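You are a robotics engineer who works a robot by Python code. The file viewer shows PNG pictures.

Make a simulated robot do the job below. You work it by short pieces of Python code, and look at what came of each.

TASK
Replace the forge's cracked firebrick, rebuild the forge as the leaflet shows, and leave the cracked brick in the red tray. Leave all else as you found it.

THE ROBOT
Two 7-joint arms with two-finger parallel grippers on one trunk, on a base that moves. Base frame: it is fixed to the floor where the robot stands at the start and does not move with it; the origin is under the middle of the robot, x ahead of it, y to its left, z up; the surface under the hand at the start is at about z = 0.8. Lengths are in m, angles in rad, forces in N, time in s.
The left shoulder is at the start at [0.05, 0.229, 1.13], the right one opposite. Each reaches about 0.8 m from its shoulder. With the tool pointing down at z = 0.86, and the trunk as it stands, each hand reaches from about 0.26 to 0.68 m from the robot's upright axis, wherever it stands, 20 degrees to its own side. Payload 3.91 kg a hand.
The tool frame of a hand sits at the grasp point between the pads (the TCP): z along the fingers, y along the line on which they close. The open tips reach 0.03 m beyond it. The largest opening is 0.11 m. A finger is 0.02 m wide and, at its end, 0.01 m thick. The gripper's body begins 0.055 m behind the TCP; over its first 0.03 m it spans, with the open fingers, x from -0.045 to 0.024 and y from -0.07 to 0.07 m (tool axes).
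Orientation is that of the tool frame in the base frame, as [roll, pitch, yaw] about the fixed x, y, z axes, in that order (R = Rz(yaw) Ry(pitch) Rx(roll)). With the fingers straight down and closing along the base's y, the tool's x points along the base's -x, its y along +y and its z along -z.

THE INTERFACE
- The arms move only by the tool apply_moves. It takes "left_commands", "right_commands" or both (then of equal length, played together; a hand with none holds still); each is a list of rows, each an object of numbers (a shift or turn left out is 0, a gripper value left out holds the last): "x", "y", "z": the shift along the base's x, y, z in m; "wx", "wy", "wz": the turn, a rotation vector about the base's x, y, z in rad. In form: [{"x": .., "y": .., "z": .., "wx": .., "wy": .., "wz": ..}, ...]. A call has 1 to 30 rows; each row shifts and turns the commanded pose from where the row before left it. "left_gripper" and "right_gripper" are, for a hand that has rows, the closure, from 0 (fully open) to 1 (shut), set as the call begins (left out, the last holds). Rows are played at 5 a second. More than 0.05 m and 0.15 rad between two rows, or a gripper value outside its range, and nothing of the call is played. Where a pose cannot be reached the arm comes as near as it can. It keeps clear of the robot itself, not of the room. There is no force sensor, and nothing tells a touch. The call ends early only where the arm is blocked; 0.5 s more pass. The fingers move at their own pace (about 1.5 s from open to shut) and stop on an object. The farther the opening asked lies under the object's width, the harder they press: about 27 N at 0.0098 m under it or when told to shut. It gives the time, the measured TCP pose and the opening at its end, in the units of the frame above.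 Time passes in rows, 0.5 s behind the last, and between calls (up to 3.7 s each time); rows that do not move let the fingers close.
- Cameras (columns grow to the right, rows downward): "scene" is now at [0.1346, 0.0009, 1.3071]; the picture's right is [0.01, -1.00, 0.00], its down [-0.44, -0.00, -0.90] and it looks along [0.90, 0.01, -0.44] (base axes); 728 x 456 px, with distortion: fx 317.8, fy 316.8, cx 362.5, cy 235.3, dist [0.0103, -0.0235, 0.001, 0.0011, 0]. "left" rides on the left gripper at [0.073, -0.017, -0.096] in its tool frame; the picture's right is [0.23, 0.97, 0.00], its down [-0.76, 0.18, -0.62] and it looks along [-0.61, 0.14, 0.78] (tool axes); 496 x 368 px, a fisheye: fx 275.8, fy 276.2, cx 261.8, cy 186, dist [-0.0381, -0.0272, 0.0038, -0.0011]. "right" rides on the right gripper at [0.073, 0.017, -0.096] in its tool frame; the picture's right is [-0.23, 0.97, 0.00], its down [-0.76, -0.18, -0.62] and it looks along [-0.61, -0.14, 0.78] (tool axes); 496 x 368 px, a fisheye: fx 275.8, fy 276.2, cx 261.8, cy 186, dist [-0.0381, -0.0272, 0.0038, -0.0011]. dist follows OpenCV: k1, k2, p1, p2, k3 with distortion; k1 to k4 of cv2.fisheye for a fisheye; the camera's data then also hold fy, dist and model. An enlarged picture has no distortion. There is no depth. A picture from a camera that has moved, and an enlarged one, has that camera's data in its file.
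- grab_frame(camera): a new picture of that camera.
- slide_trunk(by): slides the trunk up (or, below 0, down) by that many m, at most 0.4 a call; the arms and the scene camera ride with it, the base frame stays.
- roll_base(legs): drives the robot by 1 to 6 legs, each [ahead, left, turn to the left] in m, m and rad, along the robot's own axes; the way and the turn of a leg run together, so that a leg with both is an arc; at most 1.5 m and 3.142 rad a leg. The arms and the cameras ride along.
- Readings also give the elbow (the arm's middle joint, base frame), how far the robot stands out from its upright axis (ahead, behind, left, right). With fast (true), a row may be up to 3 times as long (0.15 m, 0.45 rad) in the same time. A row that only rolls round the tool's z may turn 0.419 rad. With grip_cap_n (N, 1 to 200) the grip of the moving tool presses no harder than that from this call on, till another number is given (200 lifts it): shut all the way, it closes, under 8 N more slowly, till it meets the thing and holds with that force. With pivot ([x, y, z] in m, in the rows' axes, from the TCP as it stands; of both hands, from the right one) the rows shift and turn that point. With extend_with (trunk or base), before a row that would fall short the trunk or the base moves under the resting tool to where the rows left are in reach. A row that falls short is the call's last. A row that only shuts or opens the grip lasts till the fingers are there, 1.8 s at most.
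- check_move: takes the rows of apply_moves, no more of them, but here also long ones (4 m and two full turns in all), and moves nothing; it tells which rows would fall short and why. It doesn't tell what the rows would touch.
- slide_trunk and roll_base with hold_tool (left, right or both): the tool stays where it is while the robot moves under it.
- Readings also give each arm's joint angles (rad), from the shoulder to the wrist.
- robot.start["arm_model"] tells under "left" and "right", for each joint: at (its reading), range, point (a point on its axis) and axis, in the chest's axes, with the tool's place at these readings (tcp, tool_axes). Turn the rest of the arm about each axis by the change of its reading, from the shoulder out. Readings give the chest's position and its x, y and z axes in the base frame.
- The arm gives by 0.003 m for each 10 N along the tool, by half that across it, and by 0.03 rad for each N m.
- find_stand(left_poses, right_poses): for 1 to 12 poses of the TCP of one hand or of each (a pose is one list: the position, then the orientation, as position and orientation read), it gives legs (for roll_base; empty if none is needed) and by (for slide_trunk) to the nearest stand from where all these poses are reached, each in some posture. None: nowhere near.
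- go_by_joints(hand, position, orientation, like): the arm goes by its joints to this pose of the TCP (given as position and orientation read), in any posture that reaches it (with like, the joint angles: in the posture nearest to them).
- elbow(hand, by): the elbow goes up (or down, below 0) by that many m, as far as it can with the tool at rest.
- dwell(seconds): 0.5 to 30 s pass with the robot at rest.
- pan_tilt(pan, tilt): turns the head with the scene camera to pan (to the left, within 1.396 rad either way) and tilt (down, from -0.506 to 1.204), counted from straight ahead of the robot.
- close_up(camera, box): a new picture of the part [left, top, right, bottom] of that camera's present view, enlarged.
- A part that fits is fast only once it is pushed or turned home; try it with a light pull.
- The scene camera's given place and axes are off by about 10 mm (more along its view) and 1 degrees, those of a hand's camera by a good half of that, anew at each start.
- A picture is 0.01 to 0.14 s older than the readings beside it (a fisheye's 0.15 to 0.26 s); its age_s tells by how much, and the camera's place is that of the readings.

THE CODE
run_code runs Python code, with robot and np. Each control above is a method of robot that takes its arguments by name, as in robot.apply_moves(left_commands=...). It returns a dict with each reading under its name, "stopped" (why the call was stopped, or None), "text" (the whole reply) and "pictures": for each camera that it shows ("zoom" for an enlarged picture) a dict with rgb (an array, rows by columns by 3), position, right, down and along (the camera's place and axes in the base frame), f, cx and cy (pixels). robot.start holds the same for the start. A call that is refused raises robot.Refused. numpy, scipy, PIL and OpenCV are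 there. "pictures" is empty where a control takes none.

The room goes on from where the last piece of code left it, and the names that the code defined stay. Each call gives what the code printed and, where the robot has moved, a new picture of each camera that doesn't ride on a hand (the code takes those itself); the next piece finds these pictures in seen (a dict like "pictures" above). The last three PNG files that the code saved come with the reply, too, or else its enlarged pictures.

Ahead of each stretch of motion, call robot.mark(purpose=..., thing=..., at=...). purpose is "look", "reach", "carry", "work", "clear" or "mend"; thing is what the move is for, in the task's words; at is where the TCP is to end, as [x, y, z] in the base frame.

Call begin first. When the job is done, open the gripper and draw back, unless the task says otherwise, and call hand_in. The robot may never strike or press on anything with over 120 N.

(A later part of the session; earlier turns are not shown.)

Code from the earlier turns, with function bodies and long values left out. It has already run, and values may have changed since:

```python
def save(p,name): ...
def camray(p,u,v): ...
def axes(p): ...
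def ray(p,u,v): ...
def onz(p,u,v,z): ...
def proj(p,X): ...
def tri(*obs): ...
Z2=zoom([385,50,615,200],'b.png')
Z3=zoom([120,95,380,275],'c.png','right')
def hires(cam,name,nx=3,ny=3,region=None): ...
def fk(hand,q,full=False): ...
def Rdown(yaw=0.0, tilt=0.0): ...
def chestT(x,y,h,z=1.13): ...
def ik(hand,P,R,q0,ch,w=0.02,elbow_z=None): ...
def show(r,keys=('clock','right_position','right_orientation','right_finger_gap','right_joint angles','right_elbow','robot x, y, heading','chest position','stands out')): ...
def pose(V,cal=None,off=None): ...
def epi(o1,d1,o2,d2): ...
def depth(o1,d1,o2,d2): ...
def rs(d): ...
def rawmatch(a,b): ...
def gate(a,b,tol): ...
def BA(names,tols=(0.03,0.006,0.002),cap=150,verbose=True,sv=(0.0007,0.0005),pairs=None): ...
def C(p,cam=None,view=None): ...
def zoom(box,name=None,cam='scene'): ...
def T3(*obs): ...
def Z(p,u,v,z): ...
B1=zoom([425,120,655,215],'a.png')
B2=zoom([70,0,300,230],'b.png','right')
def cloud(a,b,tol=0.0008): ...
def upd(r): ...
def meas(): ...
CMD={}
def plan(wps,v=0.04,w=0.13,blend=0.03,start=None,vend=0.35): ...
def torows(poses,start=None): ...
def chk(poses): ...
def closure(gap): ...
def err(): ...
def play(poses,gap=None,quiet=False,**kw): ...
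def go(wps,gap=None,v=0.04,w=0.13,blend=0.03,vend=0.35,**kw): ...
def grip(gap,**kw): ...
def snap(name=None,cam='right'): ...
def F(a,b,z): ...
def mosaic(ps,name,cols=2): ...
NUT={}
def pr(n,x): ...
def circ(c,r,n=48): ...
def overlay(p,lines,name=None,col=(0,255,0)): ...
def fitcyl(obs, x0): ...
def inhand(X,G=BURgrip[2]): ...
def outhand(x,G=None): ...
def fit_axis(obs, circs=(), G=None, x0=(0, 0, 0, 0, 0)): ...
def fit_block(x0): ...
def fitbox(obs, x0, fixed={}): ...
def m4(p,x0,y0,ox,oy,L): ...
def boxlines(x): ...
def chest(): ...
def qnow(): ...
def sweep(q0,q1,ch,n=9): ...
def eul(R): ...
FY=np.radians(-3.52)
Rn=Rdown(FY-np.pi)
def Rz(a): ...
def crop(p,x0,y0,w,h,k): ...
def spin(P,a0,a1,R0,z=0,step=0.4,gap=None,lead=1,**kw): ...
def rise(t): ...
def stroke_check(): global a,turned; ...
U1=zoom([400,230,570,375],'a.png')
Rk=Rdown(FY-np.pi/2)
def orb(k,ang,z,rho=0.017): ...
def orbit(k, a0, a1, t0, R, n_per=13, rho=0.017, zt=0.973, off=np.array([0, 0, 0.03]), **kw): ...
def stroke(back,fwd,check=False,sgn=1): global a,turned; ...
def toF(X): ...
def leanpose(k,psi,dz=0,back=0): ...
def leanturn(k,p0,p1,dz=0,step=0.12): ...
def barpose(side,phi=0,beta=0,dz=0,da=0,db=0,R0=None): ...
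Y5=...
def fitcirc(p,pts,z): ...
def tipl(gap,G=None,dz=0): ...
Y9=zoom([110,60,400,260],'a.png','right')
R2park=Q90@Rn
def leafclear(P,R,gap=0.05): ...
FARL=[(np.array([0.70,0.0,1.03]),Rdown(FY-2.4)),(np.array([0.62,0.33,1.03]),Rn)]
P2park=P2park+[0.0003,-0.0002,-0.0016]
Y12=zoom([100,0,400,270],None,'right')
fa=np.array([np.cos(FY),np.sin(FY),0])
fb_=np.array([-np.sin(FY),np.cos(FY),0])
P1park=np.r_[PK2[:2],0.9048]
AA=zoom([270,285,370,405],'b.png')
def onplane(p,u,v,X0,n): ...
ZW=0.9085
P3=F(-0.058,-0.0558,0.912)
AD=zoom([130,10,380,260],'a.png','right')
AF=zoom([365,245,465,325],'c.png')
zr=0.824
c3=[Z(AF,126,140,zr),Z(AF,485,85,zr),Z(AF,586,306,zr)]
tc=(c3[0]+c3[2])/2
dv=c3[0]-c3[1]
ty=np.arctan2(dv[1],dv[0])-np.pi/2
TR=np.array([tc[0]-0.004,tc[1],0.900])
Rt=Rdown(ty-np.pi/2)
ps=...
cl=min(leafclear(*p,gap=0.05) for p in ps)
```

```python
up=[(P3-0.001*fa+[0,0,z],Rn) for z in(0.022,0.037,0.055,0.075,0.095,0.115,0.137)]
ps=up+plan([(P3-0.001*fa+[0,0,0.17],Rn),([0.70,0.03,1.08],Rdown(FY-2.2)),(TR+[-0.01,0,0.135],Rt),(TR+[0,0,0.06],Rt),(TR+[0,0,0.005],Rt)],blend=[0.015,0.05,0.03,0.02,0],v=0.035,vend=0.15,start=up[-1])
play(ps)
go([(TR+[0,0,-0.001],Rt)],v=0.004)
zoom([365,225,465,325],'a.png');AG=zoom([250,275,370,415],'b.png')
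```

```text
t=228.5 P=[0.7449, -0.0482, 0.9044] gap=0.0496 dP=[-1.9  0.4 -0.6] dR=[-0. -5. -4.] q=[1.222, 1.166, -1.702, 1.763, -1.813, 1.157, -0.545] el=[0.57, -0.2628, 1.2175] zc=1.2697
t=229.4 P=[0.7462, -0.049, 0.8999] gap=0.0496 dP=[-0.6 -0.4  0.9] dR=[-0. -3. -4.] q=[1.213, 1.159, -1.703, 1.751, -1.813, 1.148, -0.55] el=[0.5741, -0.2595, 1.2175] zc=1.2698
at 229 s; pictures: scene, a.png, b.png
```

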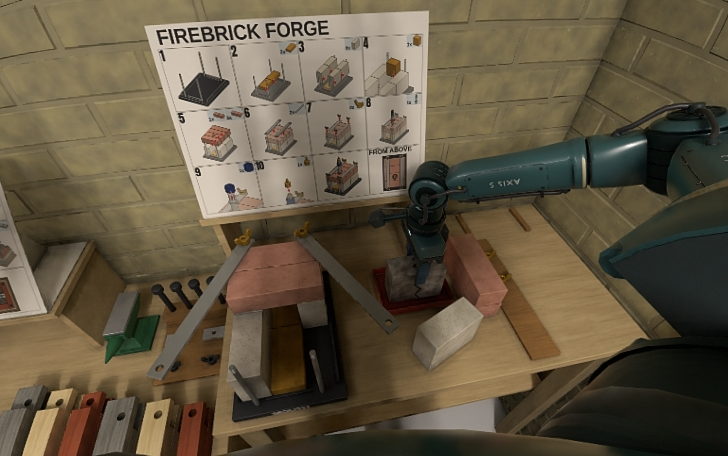

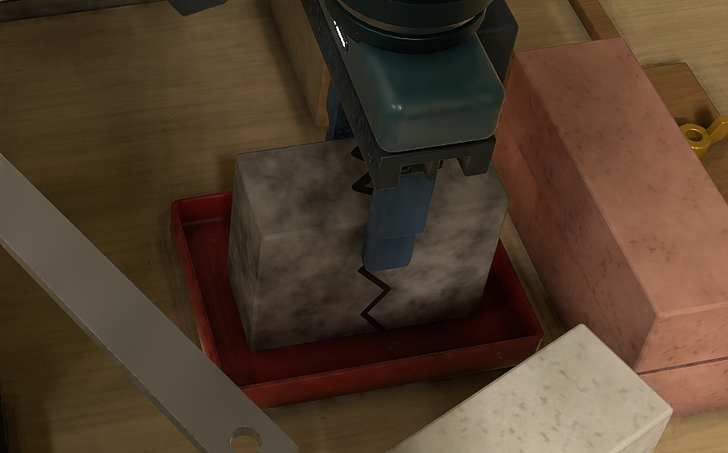

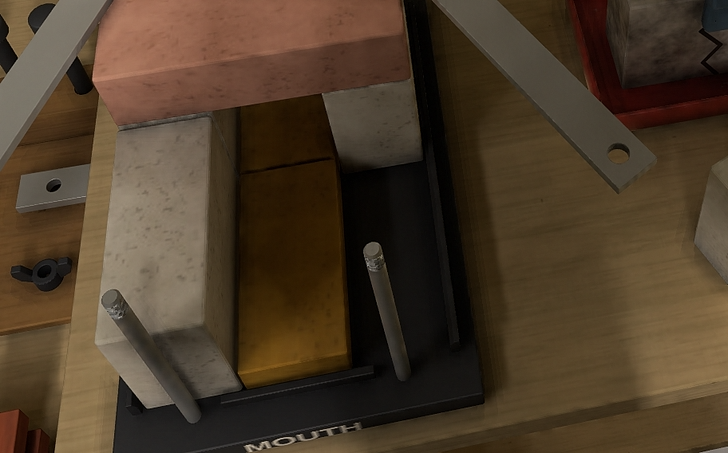

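```python
go([(TR+[0,0,-0.003],Rt)],v=0.004)
AH=zoom([405,290,495,375],'a.png')
# spare: +x along its length toward the right (far right end), +y to its far side
ob=[(B2,(1,-1,1),253,237),(B2,(1,1,1),297,287),(B2,(-1,1,1),396,208),(B2,(-1,-1,1),357,146),
(Z2,(1,-1,1),311,207),(Z2,(1,1,1),280,157),(Z2,(-1,1,1),103,180),(Z2,(-1,-1,1),126,231),(Z2,(-1,-1,0),107,343),(Z2,(1,-1,0),271,320),
(Z3,(1,-1,1),247,245),(Z3,(1,1,1),282,289),(Z3,(-1,1,1),425,222),(Z3,(-1,-1,1),398,169),(Z3,(-1,-1,0),373,114),
(U1,(1,-1,1),361,264),(U1,(1,1,1),298,205),(U1,(-1,1,1),154,298),(U1,(-1,-1,1),214,370),(U1,(-1,-1,0),191,437),(U1,(-1,1,0),138,371)]
xs,e=fitbox(ob,[0.615,-0.06,0.893,-1.2,0.114,0.05,0.09]);print(xs,e)
overlay(AH,boxlines(xs),'a.png')
```

```text
t=229.9 P=[0.7463, -0.049, 0.8999] gap=0.0496 dP=[-0.5 -0.4  2.9] dR=[-0. -3. -4.] q=[1.211, 1.157, -1.703, 1.747, -1.812, 1.148, -0.552] el=[0.5722, -0.2591, 1.2163] zc=1.2698
[ 0.6122 -0.0609  0.8921 -1.232   0.1128  0.0484  0.0863] [0.6 1.6 1.4 0.8 0.1 0.8 0.2 0.3 0.5 0.8 1.4 0.2 1.  0.8 0.3 0.7 0.8 1.4 0.1 0.5 0.8]
at 230 s; pictures: scene, a.png
```

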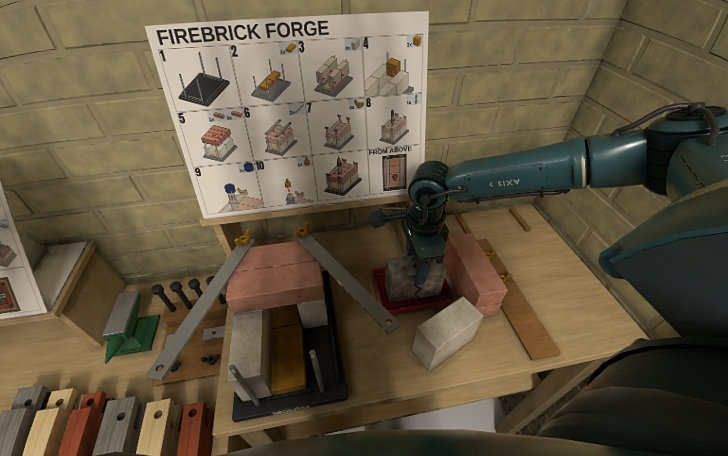

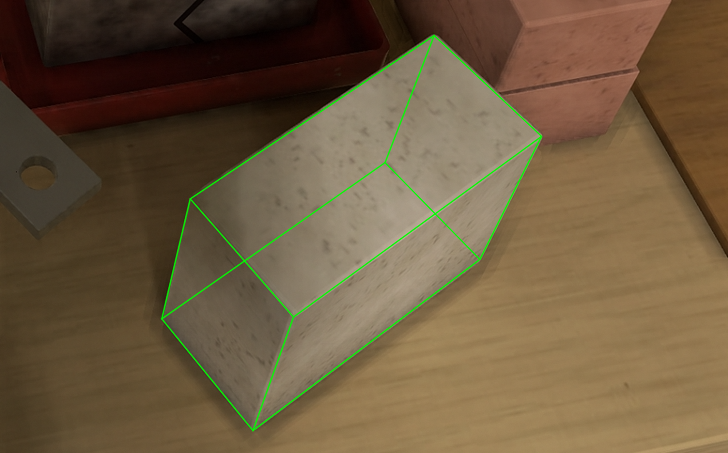

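```python
robot.mark(purpose='clear',thing='cracked firebrick',at=list(TR+[0,0,0.05]))
play([(TR+[0,0,-0.0005],Rt)],gap=0.072)
P4=np.array([0.6122,-0.0609,0.8965]);R4=Rdown(-1.232)
robot.mark(purpose='reach',thing='new firebrick',at=list(P4))
ps=plan([(TR+[0,0,0.06],Rt),(P4+[0,0,0.065],R4),(P4,R4)],blend=[0.022,0.022,0],v=0.035,vend=0.2)
cl=min(leafclear(*p,gap=0.072) for p in ps);print(cl,[np.round(p[0],3) for p in ps])
nxt=plan([(P4+[0,0,0.105],R4),([0.70,0.0,1.08],Rdown(FY-2.4)),(P3+[0,0,0.17],Rn),([0.62,0.33,1.05],Rn)],start=ps[-1])
t=chk(ps+nxt)
if 'short' not in t and cl>0.008:
    play(ps)
    play([(P4,R4)]*2,gap=0.0)
    AI=zoom([130,10,380,260],'a.png','right');mosaic([AD,AI],'a.png')
```

```text
t=230.7 P=[0.7463, -0.0478, 0.8996] gap=0.0716 dP=[-0.5  0.8  0.1] dR=[-0. -3. -4.] q=[1.21, 1.157, -1.703, 1.747, -1.813, 1.147, -0.55] el=[0.5722, -0.2591, 1.2163] zc=1.2697
0.0238 [array([ 0.747, -0.049,  0.914]), array([ 0.747, -0.049,  0.939]), array([ 0.728, -0.05 ,  0.96 ]), array([ 0.697, -0.053,  0.961]), array([ 0.666, -0.056,  0.961]), array([ 0.634, -0.059,  0.961]), array([ 0.612, -0.061,  0.944]), array([ 0.612, -0.061,  0.919]), array([ 0.612, -0.061,  0.903]), array([ 0.612, -0.061,  0.896])]
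33 rows: every row is in reach
t=233.1 P=[0.611, -0.0601, 0.8965] gap=0.0716 dP=[-1.2  0.8  0. ] dR=[-4.  1.  0.] q=[1.073, 1.4, -1.765, 2.218, -2.096, 1.103, -0.649] el=[0.5122, -0.3022, 1.2324] zc=1.2697
t=234.3 P=[0.6115, -0.0598, 0.8964] gap=0.0496 dP=[-0.7  1.1 -0.1] dR=[-4.  1.  0.] q=[1.073, 1.398, -1.765, 2.215, -2.093, 1.103, -0.651] el=[0.5122, -0.3022, 1.2324] zc=1.2697
at 234 s; pictures: scene, a.png
```

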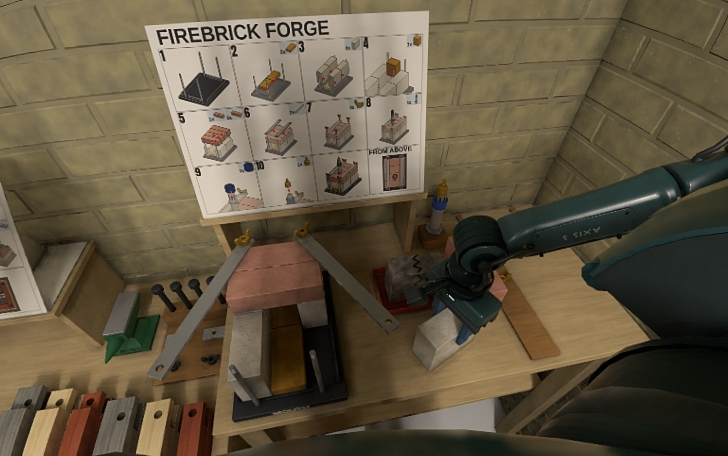

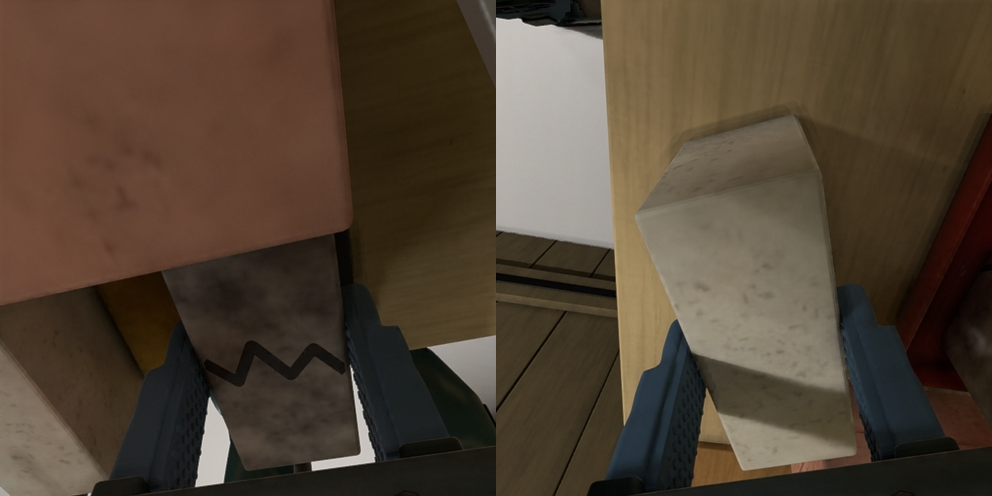

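```python
def barclear(P,R,half=(0.057,0.025),zb=0.0935,zt=-0.0035):
    # least gap between a held box and the swung right bar / front rods
    g=np.array([[x,y,z] for x in np.linspace(-half[0],half[0],9) for y in np.linspace(-half[1],half[1],5) for z in np.linspace(-zt,zb,8)])@R.T+P
    A=NUT['BR'][:2];d_=np.array([-np.cos(FY+0.5),-np.sin(FY+0.5)]);s=(g[:,:2]-A)@d_;l=(g[:,:2]-A)@np.array([-d_[1],d_[0]])
    dd=np.linalg.norm(np.c_[np.maximum(0,np.maximum(-s,s-0.258)),np.maximum(0,abs(l)-0.0125),np.maximum(0,abs(g[:,2]-0.956)-0.004)],axis=1)
    return round(float(dd.min()),4)
P5=F(-0.0592,-0.0560,0.912)
robot.mark(purpose='carry',thing='new firebrick into the forge wall',at=list(P5))
ps=plan([(P4+[0.004,0,0.125],R4),([0.675,-0.01,1.08],Rdown(FY-2.0)),(P5+[0.002,-0.02,0.175],Rn),(P5+[0,0,0.158],Rn)],blend=[0.02,0.04,0.02,0],v=0.035,vend=0.15)
print([barclear(*p) for p in ps],min(leafclear(*p) for p in ps))
if 'short' not in chk(ps) and min(barclear(*p) for p in ps)>0.012:
    play(ps)
    go([(P5+[0,0,0.127],Rn)],v=0.012)
    zoom([270,275,370,405],'a.png');zoom([130,10,380,260],'b.png','right')
```

```text
[0.0652, 0.0514, 0.0488, 0.049, 0.0456, 0.037, 0.0327, 0.0305, 0.0299, 0.0297, 0.0293, 0.0284, 0.0283, 0.029, 0.0298, 0.0306, 0.0313, 0.0321, 0.0327, 0.0301, 0.028, 0.0287] 0.1324
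22 rows: every row is in reach
t=239.2 P=[0.641, 0.1743, 1.0705] gap=0.0496 dP=[-2.4 -0.4  0.5] dR=[ 4. -1. -2.] q=[1.51, 0.665, -1.536, 2.068, -1.616, 1.587, 1.766] el=[0.6627, -0.1256, 1.2537] zc=1.2696
t=240.5 P=[0.643, 0.175, 1.0396] gap=0.0496 dP=[-0.4  0.3  0.6] dR=[ 5. -3. -1.] q=[1.452, 0.663, -1.578, 2.058, -1.693, 1.539, 1.759] el=[0.6603, -0.1265, 1.2405] zc=1.2696
at 241 s; pictures: scene, a.png, b.png
```

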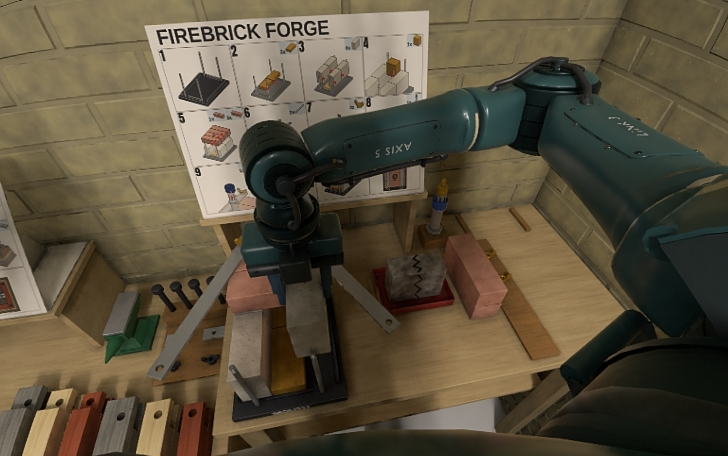

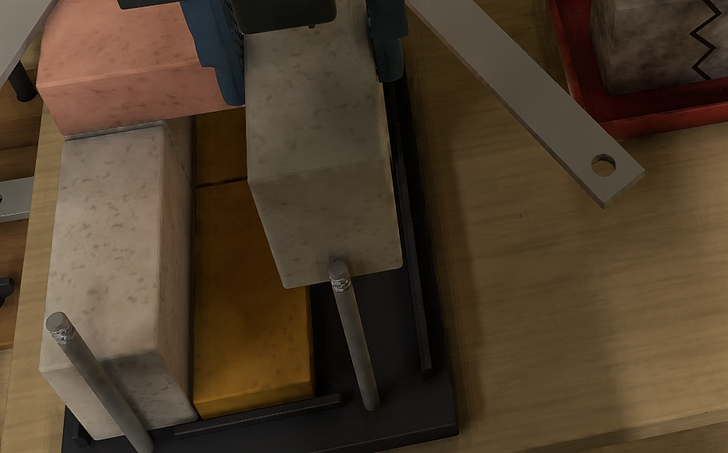

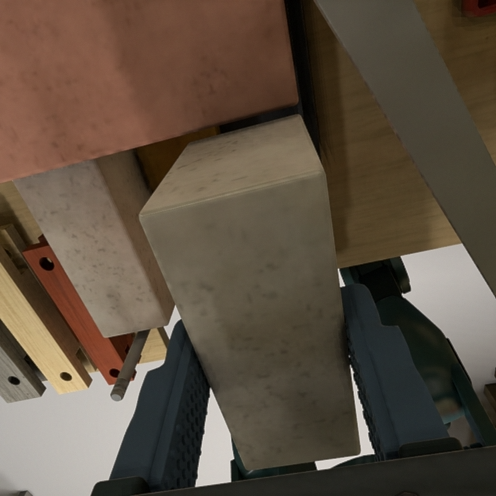

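```python
for dz,v in[(0.086,0.018),(0.021,0.02),(0.005,0.008),(-0.0015,0.004)]:
    go([(P5+[0,0,dz],Rn)],v=v,vend=0.25)
    if err()[0][2]>2.2: print('contact at',dz);break
zoom([270,285,370,405],'a.png');AJ=zoom([130,10,380,260],None,'right');mosaic([AD,AJ],'b.png')
```

```text
t=242.0 P=[0.6426, 0.1748, 0.9975] gap=0.0496 dP=[-0.8  0.1 -0.5] dR=[ 6. -1. -1.] q=[1.375, 0.656, -1.628, 2.028, -1.791, 1.478, 1.749] el=[0.6581, -0.1231, 1.2187] zc=1.2696
t=243.6 P=[0.6417, 0.174, 0.9332] gap=0.0496 dP=[-1.7 -0.7  0.2] dR=[ 4. -1. -1.] q=[1.272, 0.63, -1.717, 1.946, -1.922, 1.363, 1.733] el=[0.654, -0.1171, 1.1909] zc=1.2694
t=244.7 P=[0.6426, 0.1752, 0.916] gap=0.0496 dP=[-0.8  0.5 -1. ] dR=[ 5. -3. -1.] q=[1.244, 0.62, -1.731, 1.92, -1.953, 1.339, 1.728] el=[0.6533, -0.1183, 1.1781] zc=1.2694
t=245.7 P=[0.6435, 0.1752, 0.9128] gap=0.0496 dP=[0.1 0.5 2.3] dR=[4. 3. 0.] q=[1.236, 0.616, -1.733, 1.906, -1.953, 1.332, 1.719] el=[0.6494, -0.1177, 1.1815] zc=1.2695
contact at -0.0015
at 246 s; pictures: scene, a.png, b.png
```

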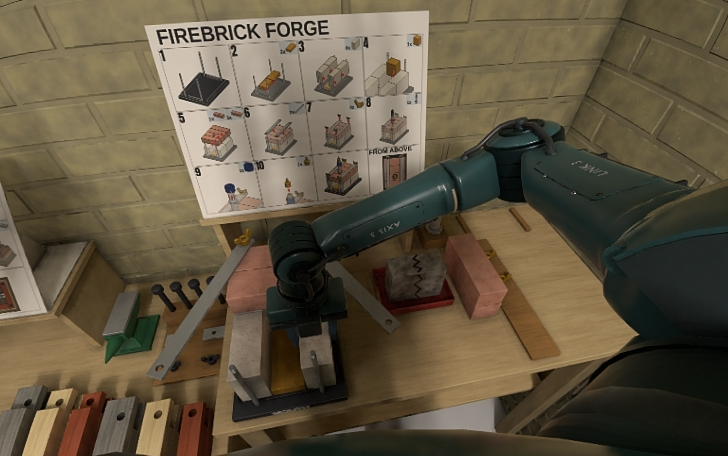

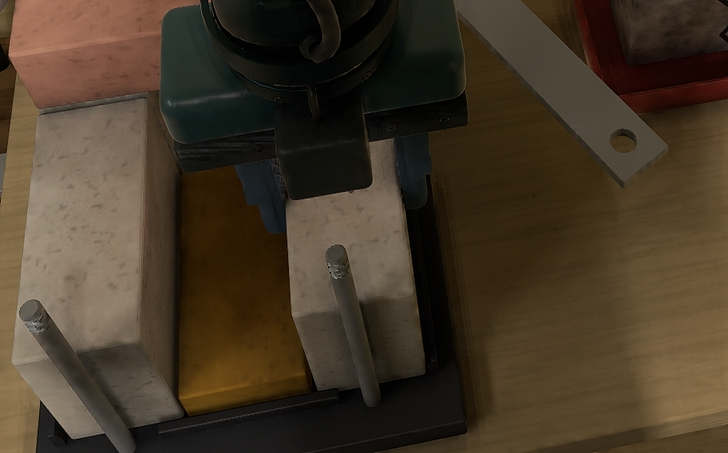

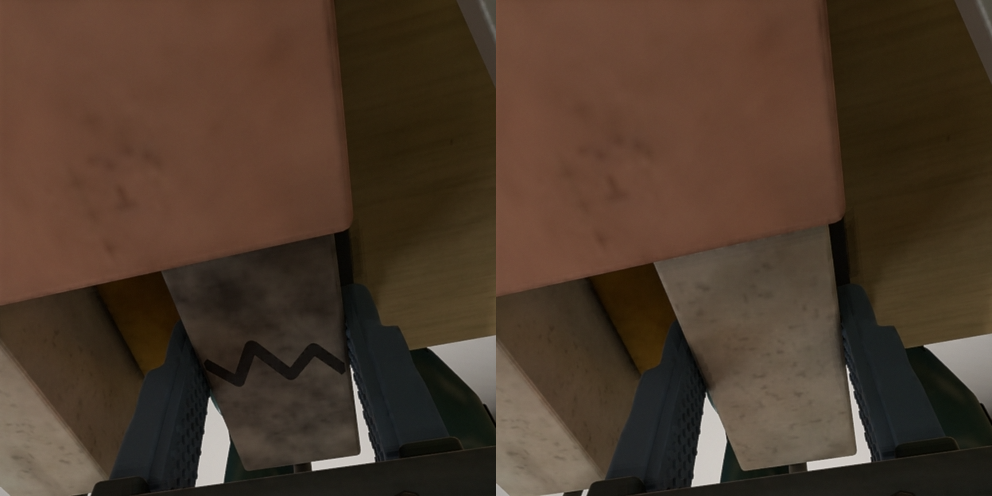

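```python
P5=P5+0.0016*fa+[0,0,0.0006]
play([(P5-0.001*fa,Rn),(P5,Rn)])
robot.mark(purpose='clear',thing='new firebrick',at=list(P5+[0,0,0.1]))
play([(P5,Rn)],gap=0.072)
robot.mark(purpose='reach',thing='front roof brick',at=list(P1park))
ps=plan([(P5+[0,0,0.115],Rn),([0.71,-0.02,1.025],Rn),(P1park+[0,0,0.07],Rn),(P1park,Rn)],blend=[0.025,0.06,0.025,0],vend=0.2)
cl=min(leafclear(*p,gap=0.072) for p in ps);print(cl,[np.round(p[0],3) for p in ps])
t=chk(ps+plan([(P1park+[0,0,0.1],Rn)]+FARL,start=ps[-1]))
if 'short' not in t and cl>0.008:
    play(ps)
    play([(P1park,Rn)]*2,gap=0.0)
    AK=zoom([270,285,370,405],'a.png');AL=zoom([100,0,400,270],None,'right');mosaic([Y12,AL],'b.png')
```

```text
t=246.5 P=[0.6431, 0.1755, 0.9138] gap=0.0496 dP=[-1.9  0.9  1.2] dR=[ 4.  3. -2.] q=[1.236, 0.62, -1.733, 1.906, -1.953, 1.332, 1.717] el=[0.6507, -0.115, 1.1801] zc=1.2693
t=247.0 P=[0.6433, 0.1756, 0.9139] gap=0.0717 dP=[-1.7  1.   1.3] dR=[ 4.  3. -2.] q=[1.236, 0.618, -1.731, 1.906, -1.951, 1.332, 1.717] el=[0.6507, -0.115, 1.1801] zc=1.2694
0.032 [array([0.645, 0.175, 0.93 ]), array([0.645, 0.175, 0.961]), array([0.645, 0.175, 1.   ]), array([0.652, 0.154, 1.027]), array([0.664, 0.117, 1.027]), array([0.676, 0.08 , 1.026]), array([0.689, 0.043, 1.026]), array([0.7  , 0.006, 1.024]), array([ 0.709, -0.031,  1.017]), array([ 0.715, -0.068,  1.007]), array([ 0.718, -0.105,  0.993]), array([ 0.722, -0.141,  0.979]), array([ 0.725, -0.17 ,  0.956]), array([ 0.725, -0.172,  0.925]), array([ 0.725, -0.172,  0.905]), array([ 0.725, -0.172,  0.897])]
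34 rows: every row is in reach
t=250.6 P=[0.7245, -0.1722, 0.8961] gap=0.0717 dP=[-0.5 -0.2 -1.1] dR=[ 4.  3. -2.] q=[1.143, 1.436, -1.702, 1.724, -1.723, 1.031, 0.695] el=[0.5078, -0.309, 1.2409] zc=1.2707
t=251.6 P=[0.7245, -0.1721, 0.8961] gap=0.057 dP=[-0.5 -0.1 -1.1] dR=[4. 2. 0.] q=[1.143, 1.436, -1.702, 1.724, -1.724, 1.031, 0.695] el=[0.5078, -0.309, 1.2409] zc=1.2707
at 252 s; pictures: scene, a.png, b.png
```

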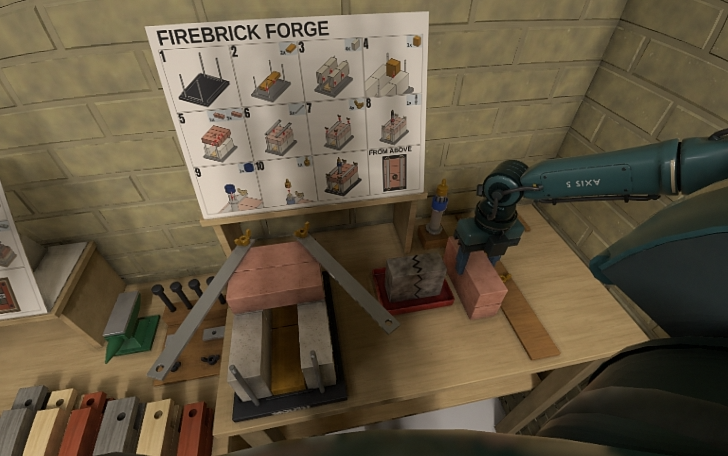

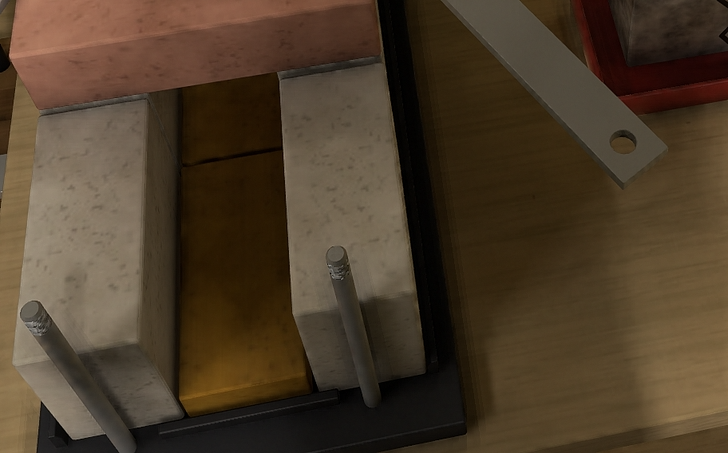

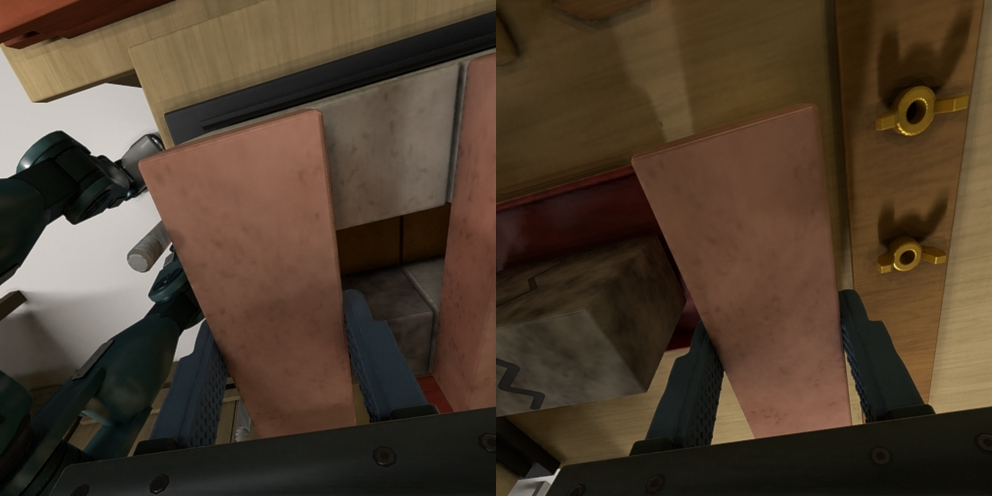

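```python
P1n=F(-0.0878,-0.0018,0.9575)
robot.mark(purpose='carry',thing='front roof brick onto the walls',at=list(P1n))
ps=plan([(P1park+[0,0,0.12],Rn),([0.71,-0.03,1.05],Rdown(FY-2.6)),(P1n+0.008*fa+[0,0,0.088],Rk),(P1n+0.006*fa+[0,0,0.035],Rk),(P1n+0.002*fa+[0,0,0.008],Rk)],blend=[0.03,0.06,0.012,0.01,0],v=0.035,vend=0.15)
cl=min(leafclear(*p,gap=0.057) for p in ps);bc=min(barclear(*p,half=(0.08,0.0285),zb=0.0495,zt=-0.0045) for p in ps);print(cl,bc,[np.round(p[0],3) for p in ps[-9:]])
if 'short' not in chk(ps) and cl>0.008 and bc>0.012:
    play(ps)
    go([(P1n+[0,0,0.002],Rk),(P1n+[0,0,-0.001],Rk)],v=0.004,blend=0.0005)
    AM_=zoom([100,0,400,270],None,'right');mosaic([Y12,AM_],'a.png');zoom([215,285,355,425],'b.png')
```

```text
0.032 0.0372 [array([0.67 , 0.094, 1.048]), array([0.659, 0.127, 1.047]), array([0.649, 0.16 , 1.047]), array([0.638, 0.192, 1.046]), array([0.628, 0.225, 1.044]), array([0.625, 0.23 , 1.012]), array([0.623, 0.23 , 0.986]), array([0.621, 0.23 , 0.971]), array([0.62 , 0.23 , 0.966])]
20 rows: every row is in reach
t=256.2 P=[0.6191, 0.231, 0.9644] gap=0.057 dP=[-1.1  0.5 -1.1] dR=[ 3.  0. -8.] q=[1.351, 0.449, -1.709, 1.913, -1.84, 1.421, 0.297] el=[0.6677, -0.0608, 1.2032] zc=1.2707
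t=257.5 P=[0.6161, 0.2309, 0.957] gap=0.057 dP=[-2.1  0.3  0.5] dR=[-2.  3. -8.] q=[1.337, 0.443, -1.717, 1.904, -1.852, 1.414, 0.298] el=[0.6641, -0.0617, 1.2029] zc=1.2708
at 258 s; pictures: scene, a.png, b.png
```

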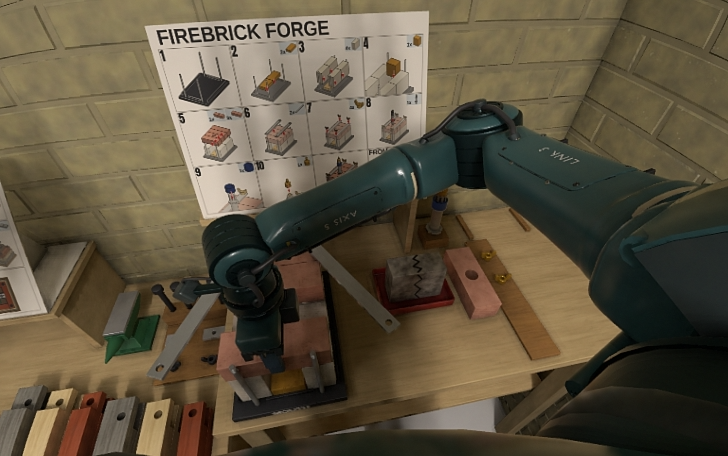

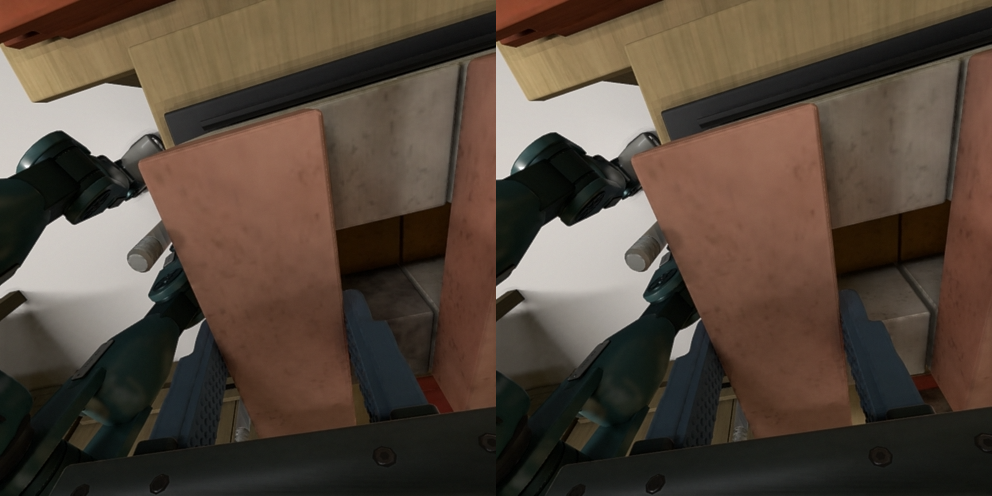

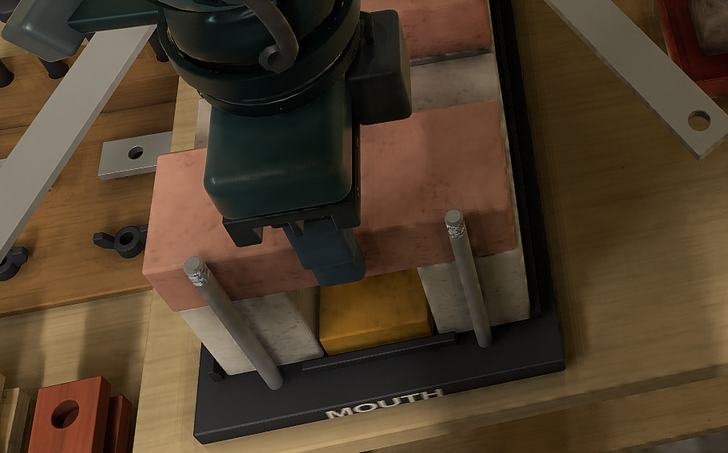

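```python
P1n=P1n-0.0014*fb_+0.0003*fa
play([(P1n+[0,0,0.0005],Rk),(P1n+[0,0,-0.0005],Rk)])
robot.mark(purpose='clear',thing='front roof brick',at=list(P1n+[0,0,0.06]))
play([(CMD['P'].copy(),Rk)],gap=0.0785)
robot.mark(purpose='reach',thing='holed roof brick',at=list(P2park))
ps=plan([(P1n+[0,0,0.075],Rk),([0.72,-0.03,1.02],Rk),(P2park+[0,0,0.085],R2park),(P2park+[0,0,0.035],R2park)],blend=[0.025,0.06,0.025,0],vend=0.15)
cl=min(leafclear(*p,gap=0.08) for p in ps);print(cl,[np.round(p[0],3) for p in ps[-7:]])
t=chk(ps+plan([(P2park+[0,0,0.1],R2park)]+FARL,start=ps[-1]))
if 'short' not in t and cl>0.008:
    play(ps);r=upd(robot.dwell(seconds=0.5));print(err())
    AN=zoom([150,100,240,190],None,'right');AO=zoom([110,60,400,260],None,'right');mosaic([AN,AO],'a.png');AP=zoom([215,265,345,395],'b.png')
```

```text
t=258.2 P=[0.6175, 0.2305, 0.957] gap=0.057 dP=[-0.9  1.3 -0. ] dR=[-2.  3. -8.] q=[1.337, 0.449, -1.717, 1.909, -1.854, 1.414, 0.298] el=[0.6662, -0.0631, 1.2017] zc=1.2707
t=259.0 P=[0.6176, 0.2289, 0.9565] gap=0.079 dP=[-0.8 -0.3 -0.5] dR=[-2.  3. -6.] q=[1.335, 0.447, -1.719, 1.908, -1.855, 1.412, 0.297] el=[0.6649, -0.0633, 1.1982] zc=1.2707
0.0167 [array([ 0.735, -0.072,  0.999]), array([ 0.746, -0.104,  0.982]), array([ 0.758, -0.137,  0.966]), array([ 0.768, -0.167,  0.946]), array([ 0.771, -0.175,  0.92 ]), array([ 0.771, -0.175,  0.902]), array([ 0.771, -0.175,  0.897])]
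35 rows: every row is in reach
t=262.7 P=[0.7693, -0.1748, 0.8969] gap=0.079 dP=[-1.7  0.   0.2] dR=[-2.  3. -6.] q=[1.206, 1.323, -1.73, 1.531, -1.649, 1.058, -0.965] el=[0.5344, -0.2924, 1.234] zc=1.2735
(array([-1.7259,  0.2124,  0.6   ]), array([-1.8284,  2.7164, -6.3633]))
at 263 s; pictures: scene, a.png, b.png
```

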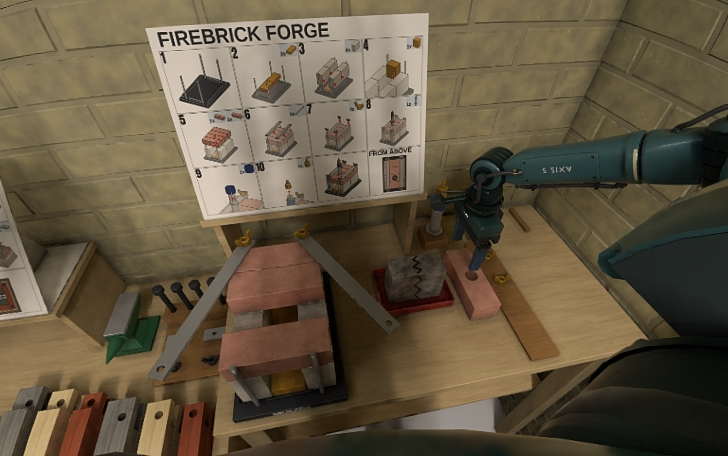

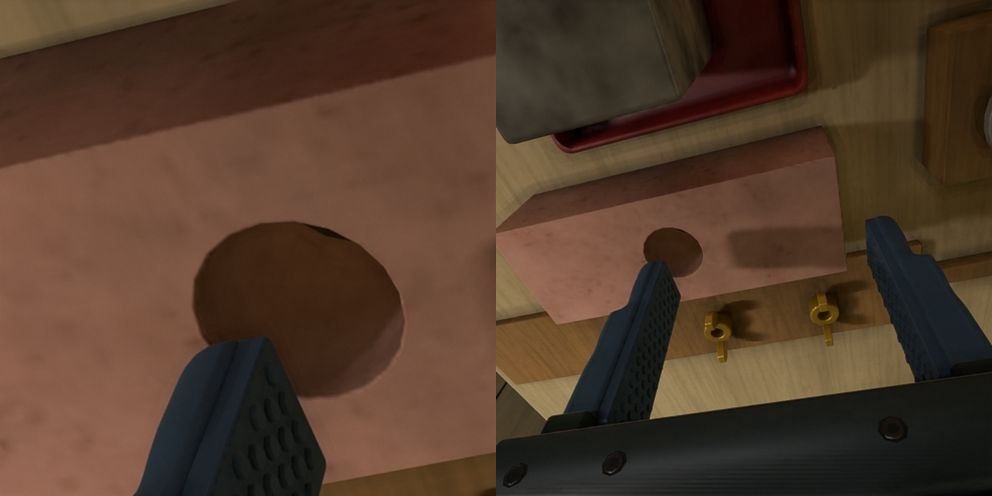

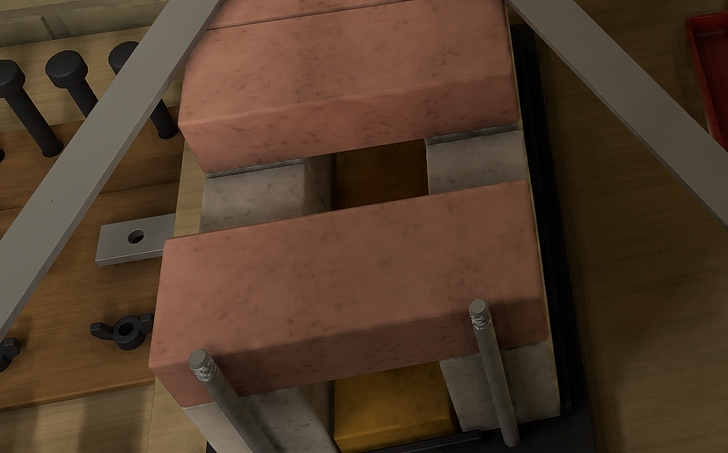

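```python
for n,u,v in[('b1 back L',166,239),('b1 back R',528,181),('b1 front L',149,368),('b1 front R',543,298),('b3 front L',178,126),('b3 front R',513,73),('j34 L',208,27)]: print(n,toF(Z(AP,u,v,0.9535)))
go([(P2park+[0,0,0.012],R2park)],v=0.014)
if err()[0][2]<2.2:
    go([(P2park,R2park)],v=0.008)
    if err()[0][2]<2.2: play([(P2park,R2park)]*2,gap=0.0)
AQ=zoom([110,60,400,260],None,'right');mosaic([Y9,AQ],'a.png')
```

```text
b1 back L [-0.0589  0.0768  0.9535]
b1 back R [-0.061  -0.0811  0.9535]
b1 front L [-0.1156  0.0771  0.9535]
b1 front R [-0.117  -0.081   0.9535]
b3 front L [-0.      0.0778  0.9535]
b3 front R [-0.     -0.0807  0.9535]
j34 L [0.0586 0.069  0.9535]
t=264.5 P=[0.7695, -0.1741, 0.8752] gap=0.079 dP=[-1.5  0.7  1.5] dR=[-2.  3. -6.] q=[1.161, 1.286, -1.742, 1.484, -1.649, 1.002, -0.97] el=[0.5412, -0.2853, 1.2301] zc=1.2735
t=265.8 P=[0.7703, -0.1752, 0.8629] gap=0.079 dP=[-0.7 -0.4  1.2] dR=[-2.  3. -6.] q=[1.134, 1.264, -1.745, 1.45, -1.646, 0.972, -0.979] el=[0.5465, -0.2811, 1.2192] zc=1.2735
t=266.7 P=[0.7704, -0.1752, 0.8628] gap=0.0649 dP=[-0.6 -0.4  1.1] dR=[-2.  1. -6.] q=[1.134, 1.264, -1.745, 1.45, -1.646, 0.97, -0.977] el=[0.5465, -0.2811, 1.2192] zc=1.2735
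at 267 s; pictures: scene, a.png
```

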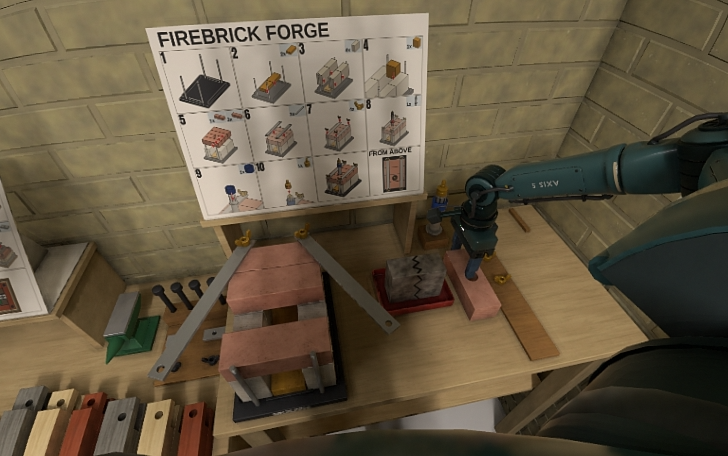

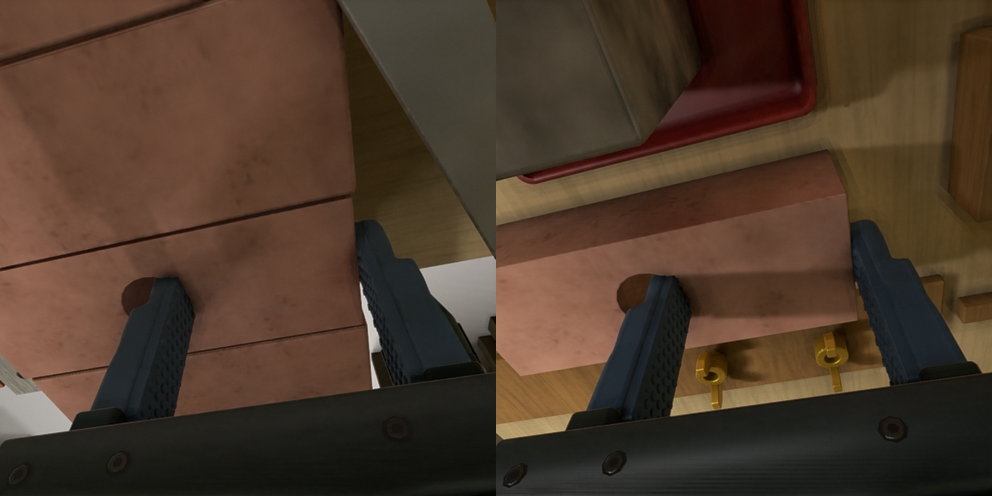

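```python
P2n=F(-0.0298,-0.0462,0.9672)
robot.mark(purpose='carry',thing='holed roof brick into the roof',at=list(P2n))
ps=plan([(P2park+[-0.003,0,0.135],R2park),([0.715,-0.07,1.05],Rdown(FY-2.0)),(P2n+[0,0,0.085],Rn),(P2n+[0,0,0.05],Rn)],blend=[0.03,0.06,0.02,0],v=0.035,vend=0.12)
cl=min(leafclear(*p,gap=0.066) for p in ps);print(cl,[np.round(p[0],3) for p in ps])
if 'short' not in chk(ps) and cl>0.008:
    play(ps);r=upd(robot.dwell(seconds=0.5));print(err())
    AR=zoom([110,60,400,260],'a.png','right');AS=zoom([215,255,345,385],'b.png')
```

```text
0.0171 [array([ 0.771, -0.175,  0.877]), array([ 0.77 , -0.175,  0.904]), array([ 0.769, -0.175,  0.937]), array([ 0.769, -0.175,  0.971]), array([ 0.762, -0.163,  1.   ]), array([ 0.749, -0.137,  1.016]), array([ 0.735, -0.109,  1.03 ]), array([ 0.723, -0.08 ,  1.041]), array([ 0.714, -0.052,  1.047]), array([ 0.708, -0.023,  1.05 ]), array([0.703, 0.004, 1.051]), array([0.698, 0.032, 1.051]), array([0.694, 0.059, 1.051]), array([0.689, 0.087, 1.051]), array([0.685, 0.114, 1.052]), array([0.68 , 0.142, 1.052]), array([0.676, 0.169, 1.052]), array([0.673, 0.183, 1.035]), array([0.673, 0.183, 1.021]), array([0.673, 0.183, 1.017])]
20 rows: every row is in reach
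t=271.1 P=[0.6723, 0.1844, 1.0177] gap=0.0649 dP=[-1.   1.7  0.5] dR=[-3.  5. -3.] q=[1.428, 0.63, -1.602, 1.92, -1.714, 1.503, 1.663] el=[0.6619, -0.1179, 1.2312] zc=1.2698
(array([-0.9197,  1.3832,  0.7   ]), array([-3.2722,  5.2153, -2.5554]))
at 272 s; pictures: scene, a.png, b.png
```

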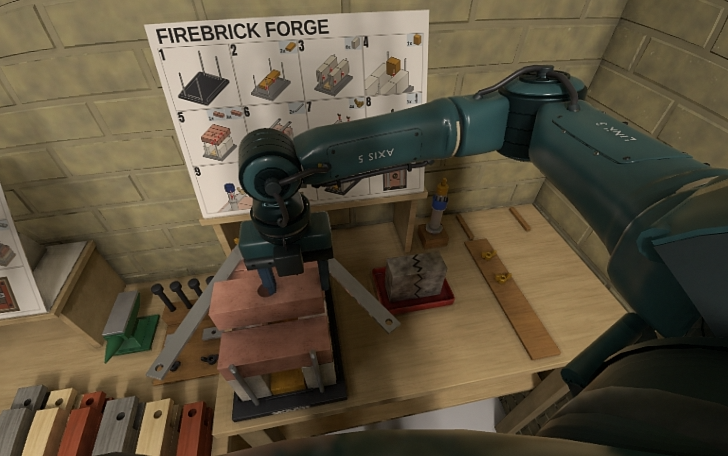

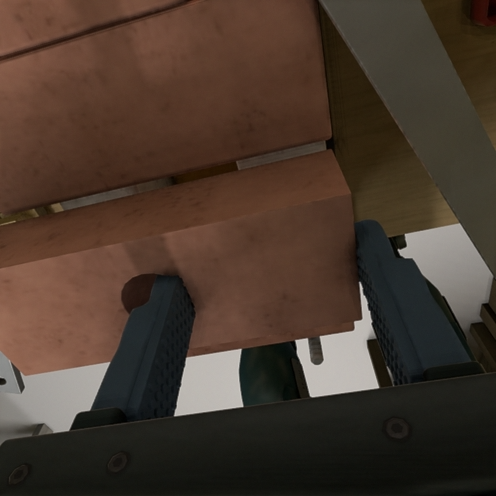

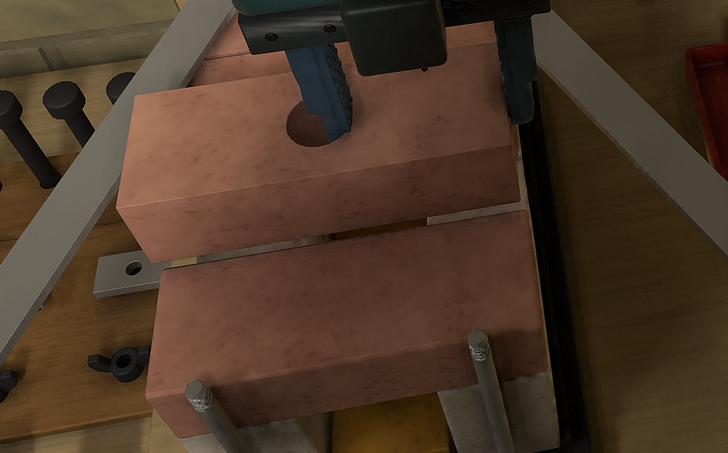

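```python
zb=0.9588
for n,p,u,v,z in[('held back L',AR,0,225,zb),('held back R',AR,331,151,zb),('b3 front L',AR,0,214,0.953),('b3 front R',AR,329,139,0.953),('held top back R',AR,350,195,zb+.045),('held top back L',AR,0,267,zb+.045),('held front L',AS,152,262,zb),('held front R',AS,520,200,zb),('b1 back L',AS,163,269,.953),('b1 back R',AS,526,210,.953),('held top front L',AS,117,208,zb+.045),('held top front R',AS,513,146,zb+.045)]: print(n,toF(Z(p,u,v,z)))
```

```text
held back L [-0.0017  0.0787  0.9588]
held back R [-0.003  -0.0777  0.9588]
b3 front L [0.0014 0.0799 0.953 ]
b3 front R [ 0.0001 -0.078   0.953 ]
held top back R [-0.0021 -0.0776  1.0038]
held top back L [-0.001   0.0505  1.0038]
held front L [-0.0577  0.0799  0.9588]
held front R [-0.0579 -0.0785  0.9588]
b1 back L [-0.0584  0.077   0.953 ]
b1 back R [-0.0599 -0.0805  0.953 ]
held top front L [-0.0586  0.0793  1.0038]
held top front R [-0.0598 -0.0793  1.0038]
at 272 s; pictures: none, as the robot has not moved
```

```python
P2n=P2n+0.0007*fa-0.0013*fb_
for dz,v in[(0.039,0.005),(0.004,0.014),(-0.0015,0.004)]:
    go([(P2n+[0,0,dz],Rn)],v=v,vend=0.25)
    if err()[0][2]>2.5: print('contact at',dz);break
AT=zoom([110,60,400,260],None,'right');mosaic([Y9,AT],'a.png');zoom([215,255,345,385],'b.png')
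```

```text
t=272.8 P=[0.6731, 0.1815, 1.0052] gap=0.0649 dP=[-0.8  0.1 -1. ] dR=[-3. -1. -4.] q=[1.408, 0.632, -1.616, 1.92, -1.744, 1.485, 1.662] el=[0.6581, -0.1195, 1.2285] zc=1.2698
t=274.2 P=[0.6742, 0.181, 0.9703] gap=0.0649 dP=[ 0.3 -0.4 -0.9] dR=[-1. -1. -3.] q=[1.37, 0.623, -1.676, 1.887, -1.798, 1.414, 1.656] el=[0.6614, -0.1129, 1.2134] zc=1.2683
t=275.0 P=[0.6722, 0.1807, 0.9677] gap=0.0649 dP=[-1.7 -0.7  2. ] dR=[-1. -1. -3.] q=[1.363, 0.621, -1.679, 1.883, -1.806, 1.407, 1.655] el=[0.658, -0.1161, 1.2123] zc=1.2684
at 275 s; pictures: scene, a.png, b.png
```

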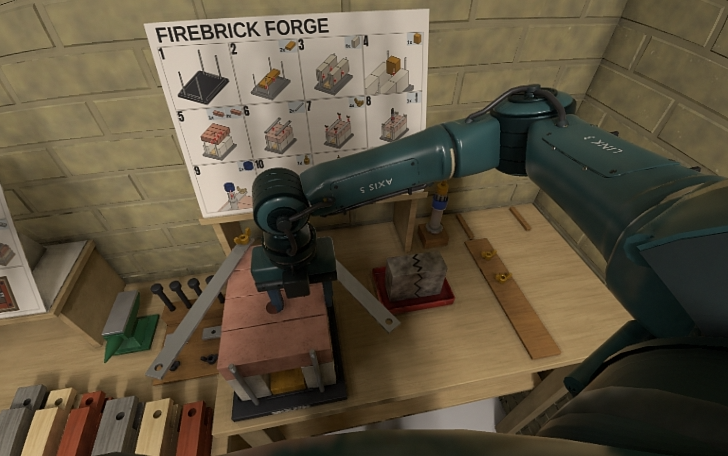

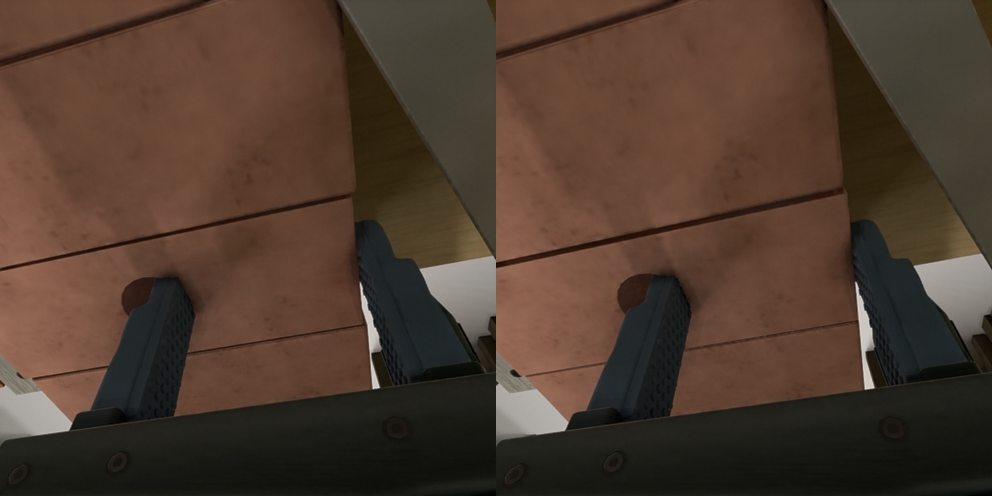

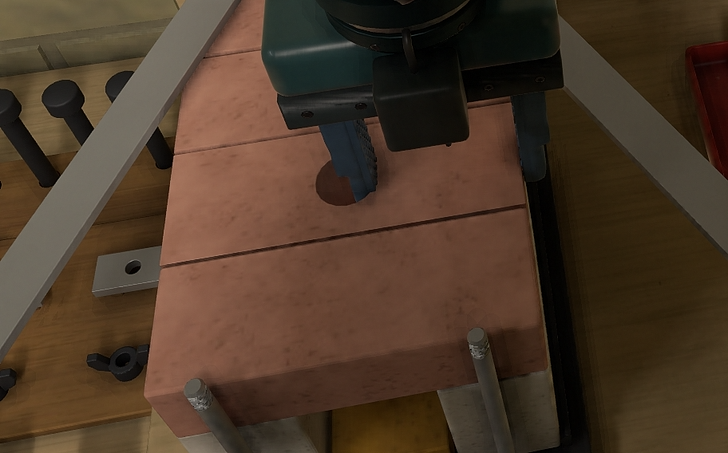

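```python
robot.mark(purpose='clear',thing='holed roof brick',at=list(P2n+[0,0,0.05]))
play([(P2n+0.0004*fb_,Rn)],gap=0.079)
Pl,Rl=barpose(1,0.42,0,db=-0.0004,dz=-0.001)
robot.mark(purpose='reach',thing='left bar',at=list(Pl))
play(plan([(CMD['P']+[0,0,0.036],Rn)],vend=0.9),quiet=True)
ps=plan([(P2n+[-0.005,0.02,0.065],Rn),(Pl+[0,0,0.055],Rl),(Pl,Rl)],blend=[0.02,0.025,0],vend=0.2)
if 'short' not in chk(ps):
    play(ps,gap=0.044)
    play([(Pl,Rl)]*2,gap=0.0)
    AU=zoom([190,70,350,230],None,'right');mosaic([Y5,AU],'a.png');zoom([215,255,345,385],'b.png')
```

```text
t=275.7 P=[0.673, 0.1815, 0.9684] gap=0.0792 dP=[-1.  -0.3  1.2] dR=[-1.  1. -3.] q=[1.363, 0.618, -1.679, 1.88, -1.805, 1.408, 1.655] el=[0.6611, -0.1134, 1.2119] zc=1.2683
10 rows: every row is in reach
t=279.0 P=[0.6065, 0.39, 0.9799] gap=0.0442 dP=[-1.7 -0.   0.9] dR=[-2.  1. -7.] q=[1.361, -0.065, -1.637, 1.365, -1.765, 1.482, 2.232] el=[0.6391, 0.0922, 1.2006] zc=1.2683
t=279.9 P=[0.6067, 0.3901, 0.9798] gap=0.0247 dP=[-1.5  0.1  0.8] dR=[-2.  1. -7.] q=[1.361, -0.065, -1.637, 1.363, -1.765, 1.48, 2.232] el=[0.6391, 0.0922, 1.2006] zc=1.2683
at 280 s; pictures: scene, a.png, b.png
```

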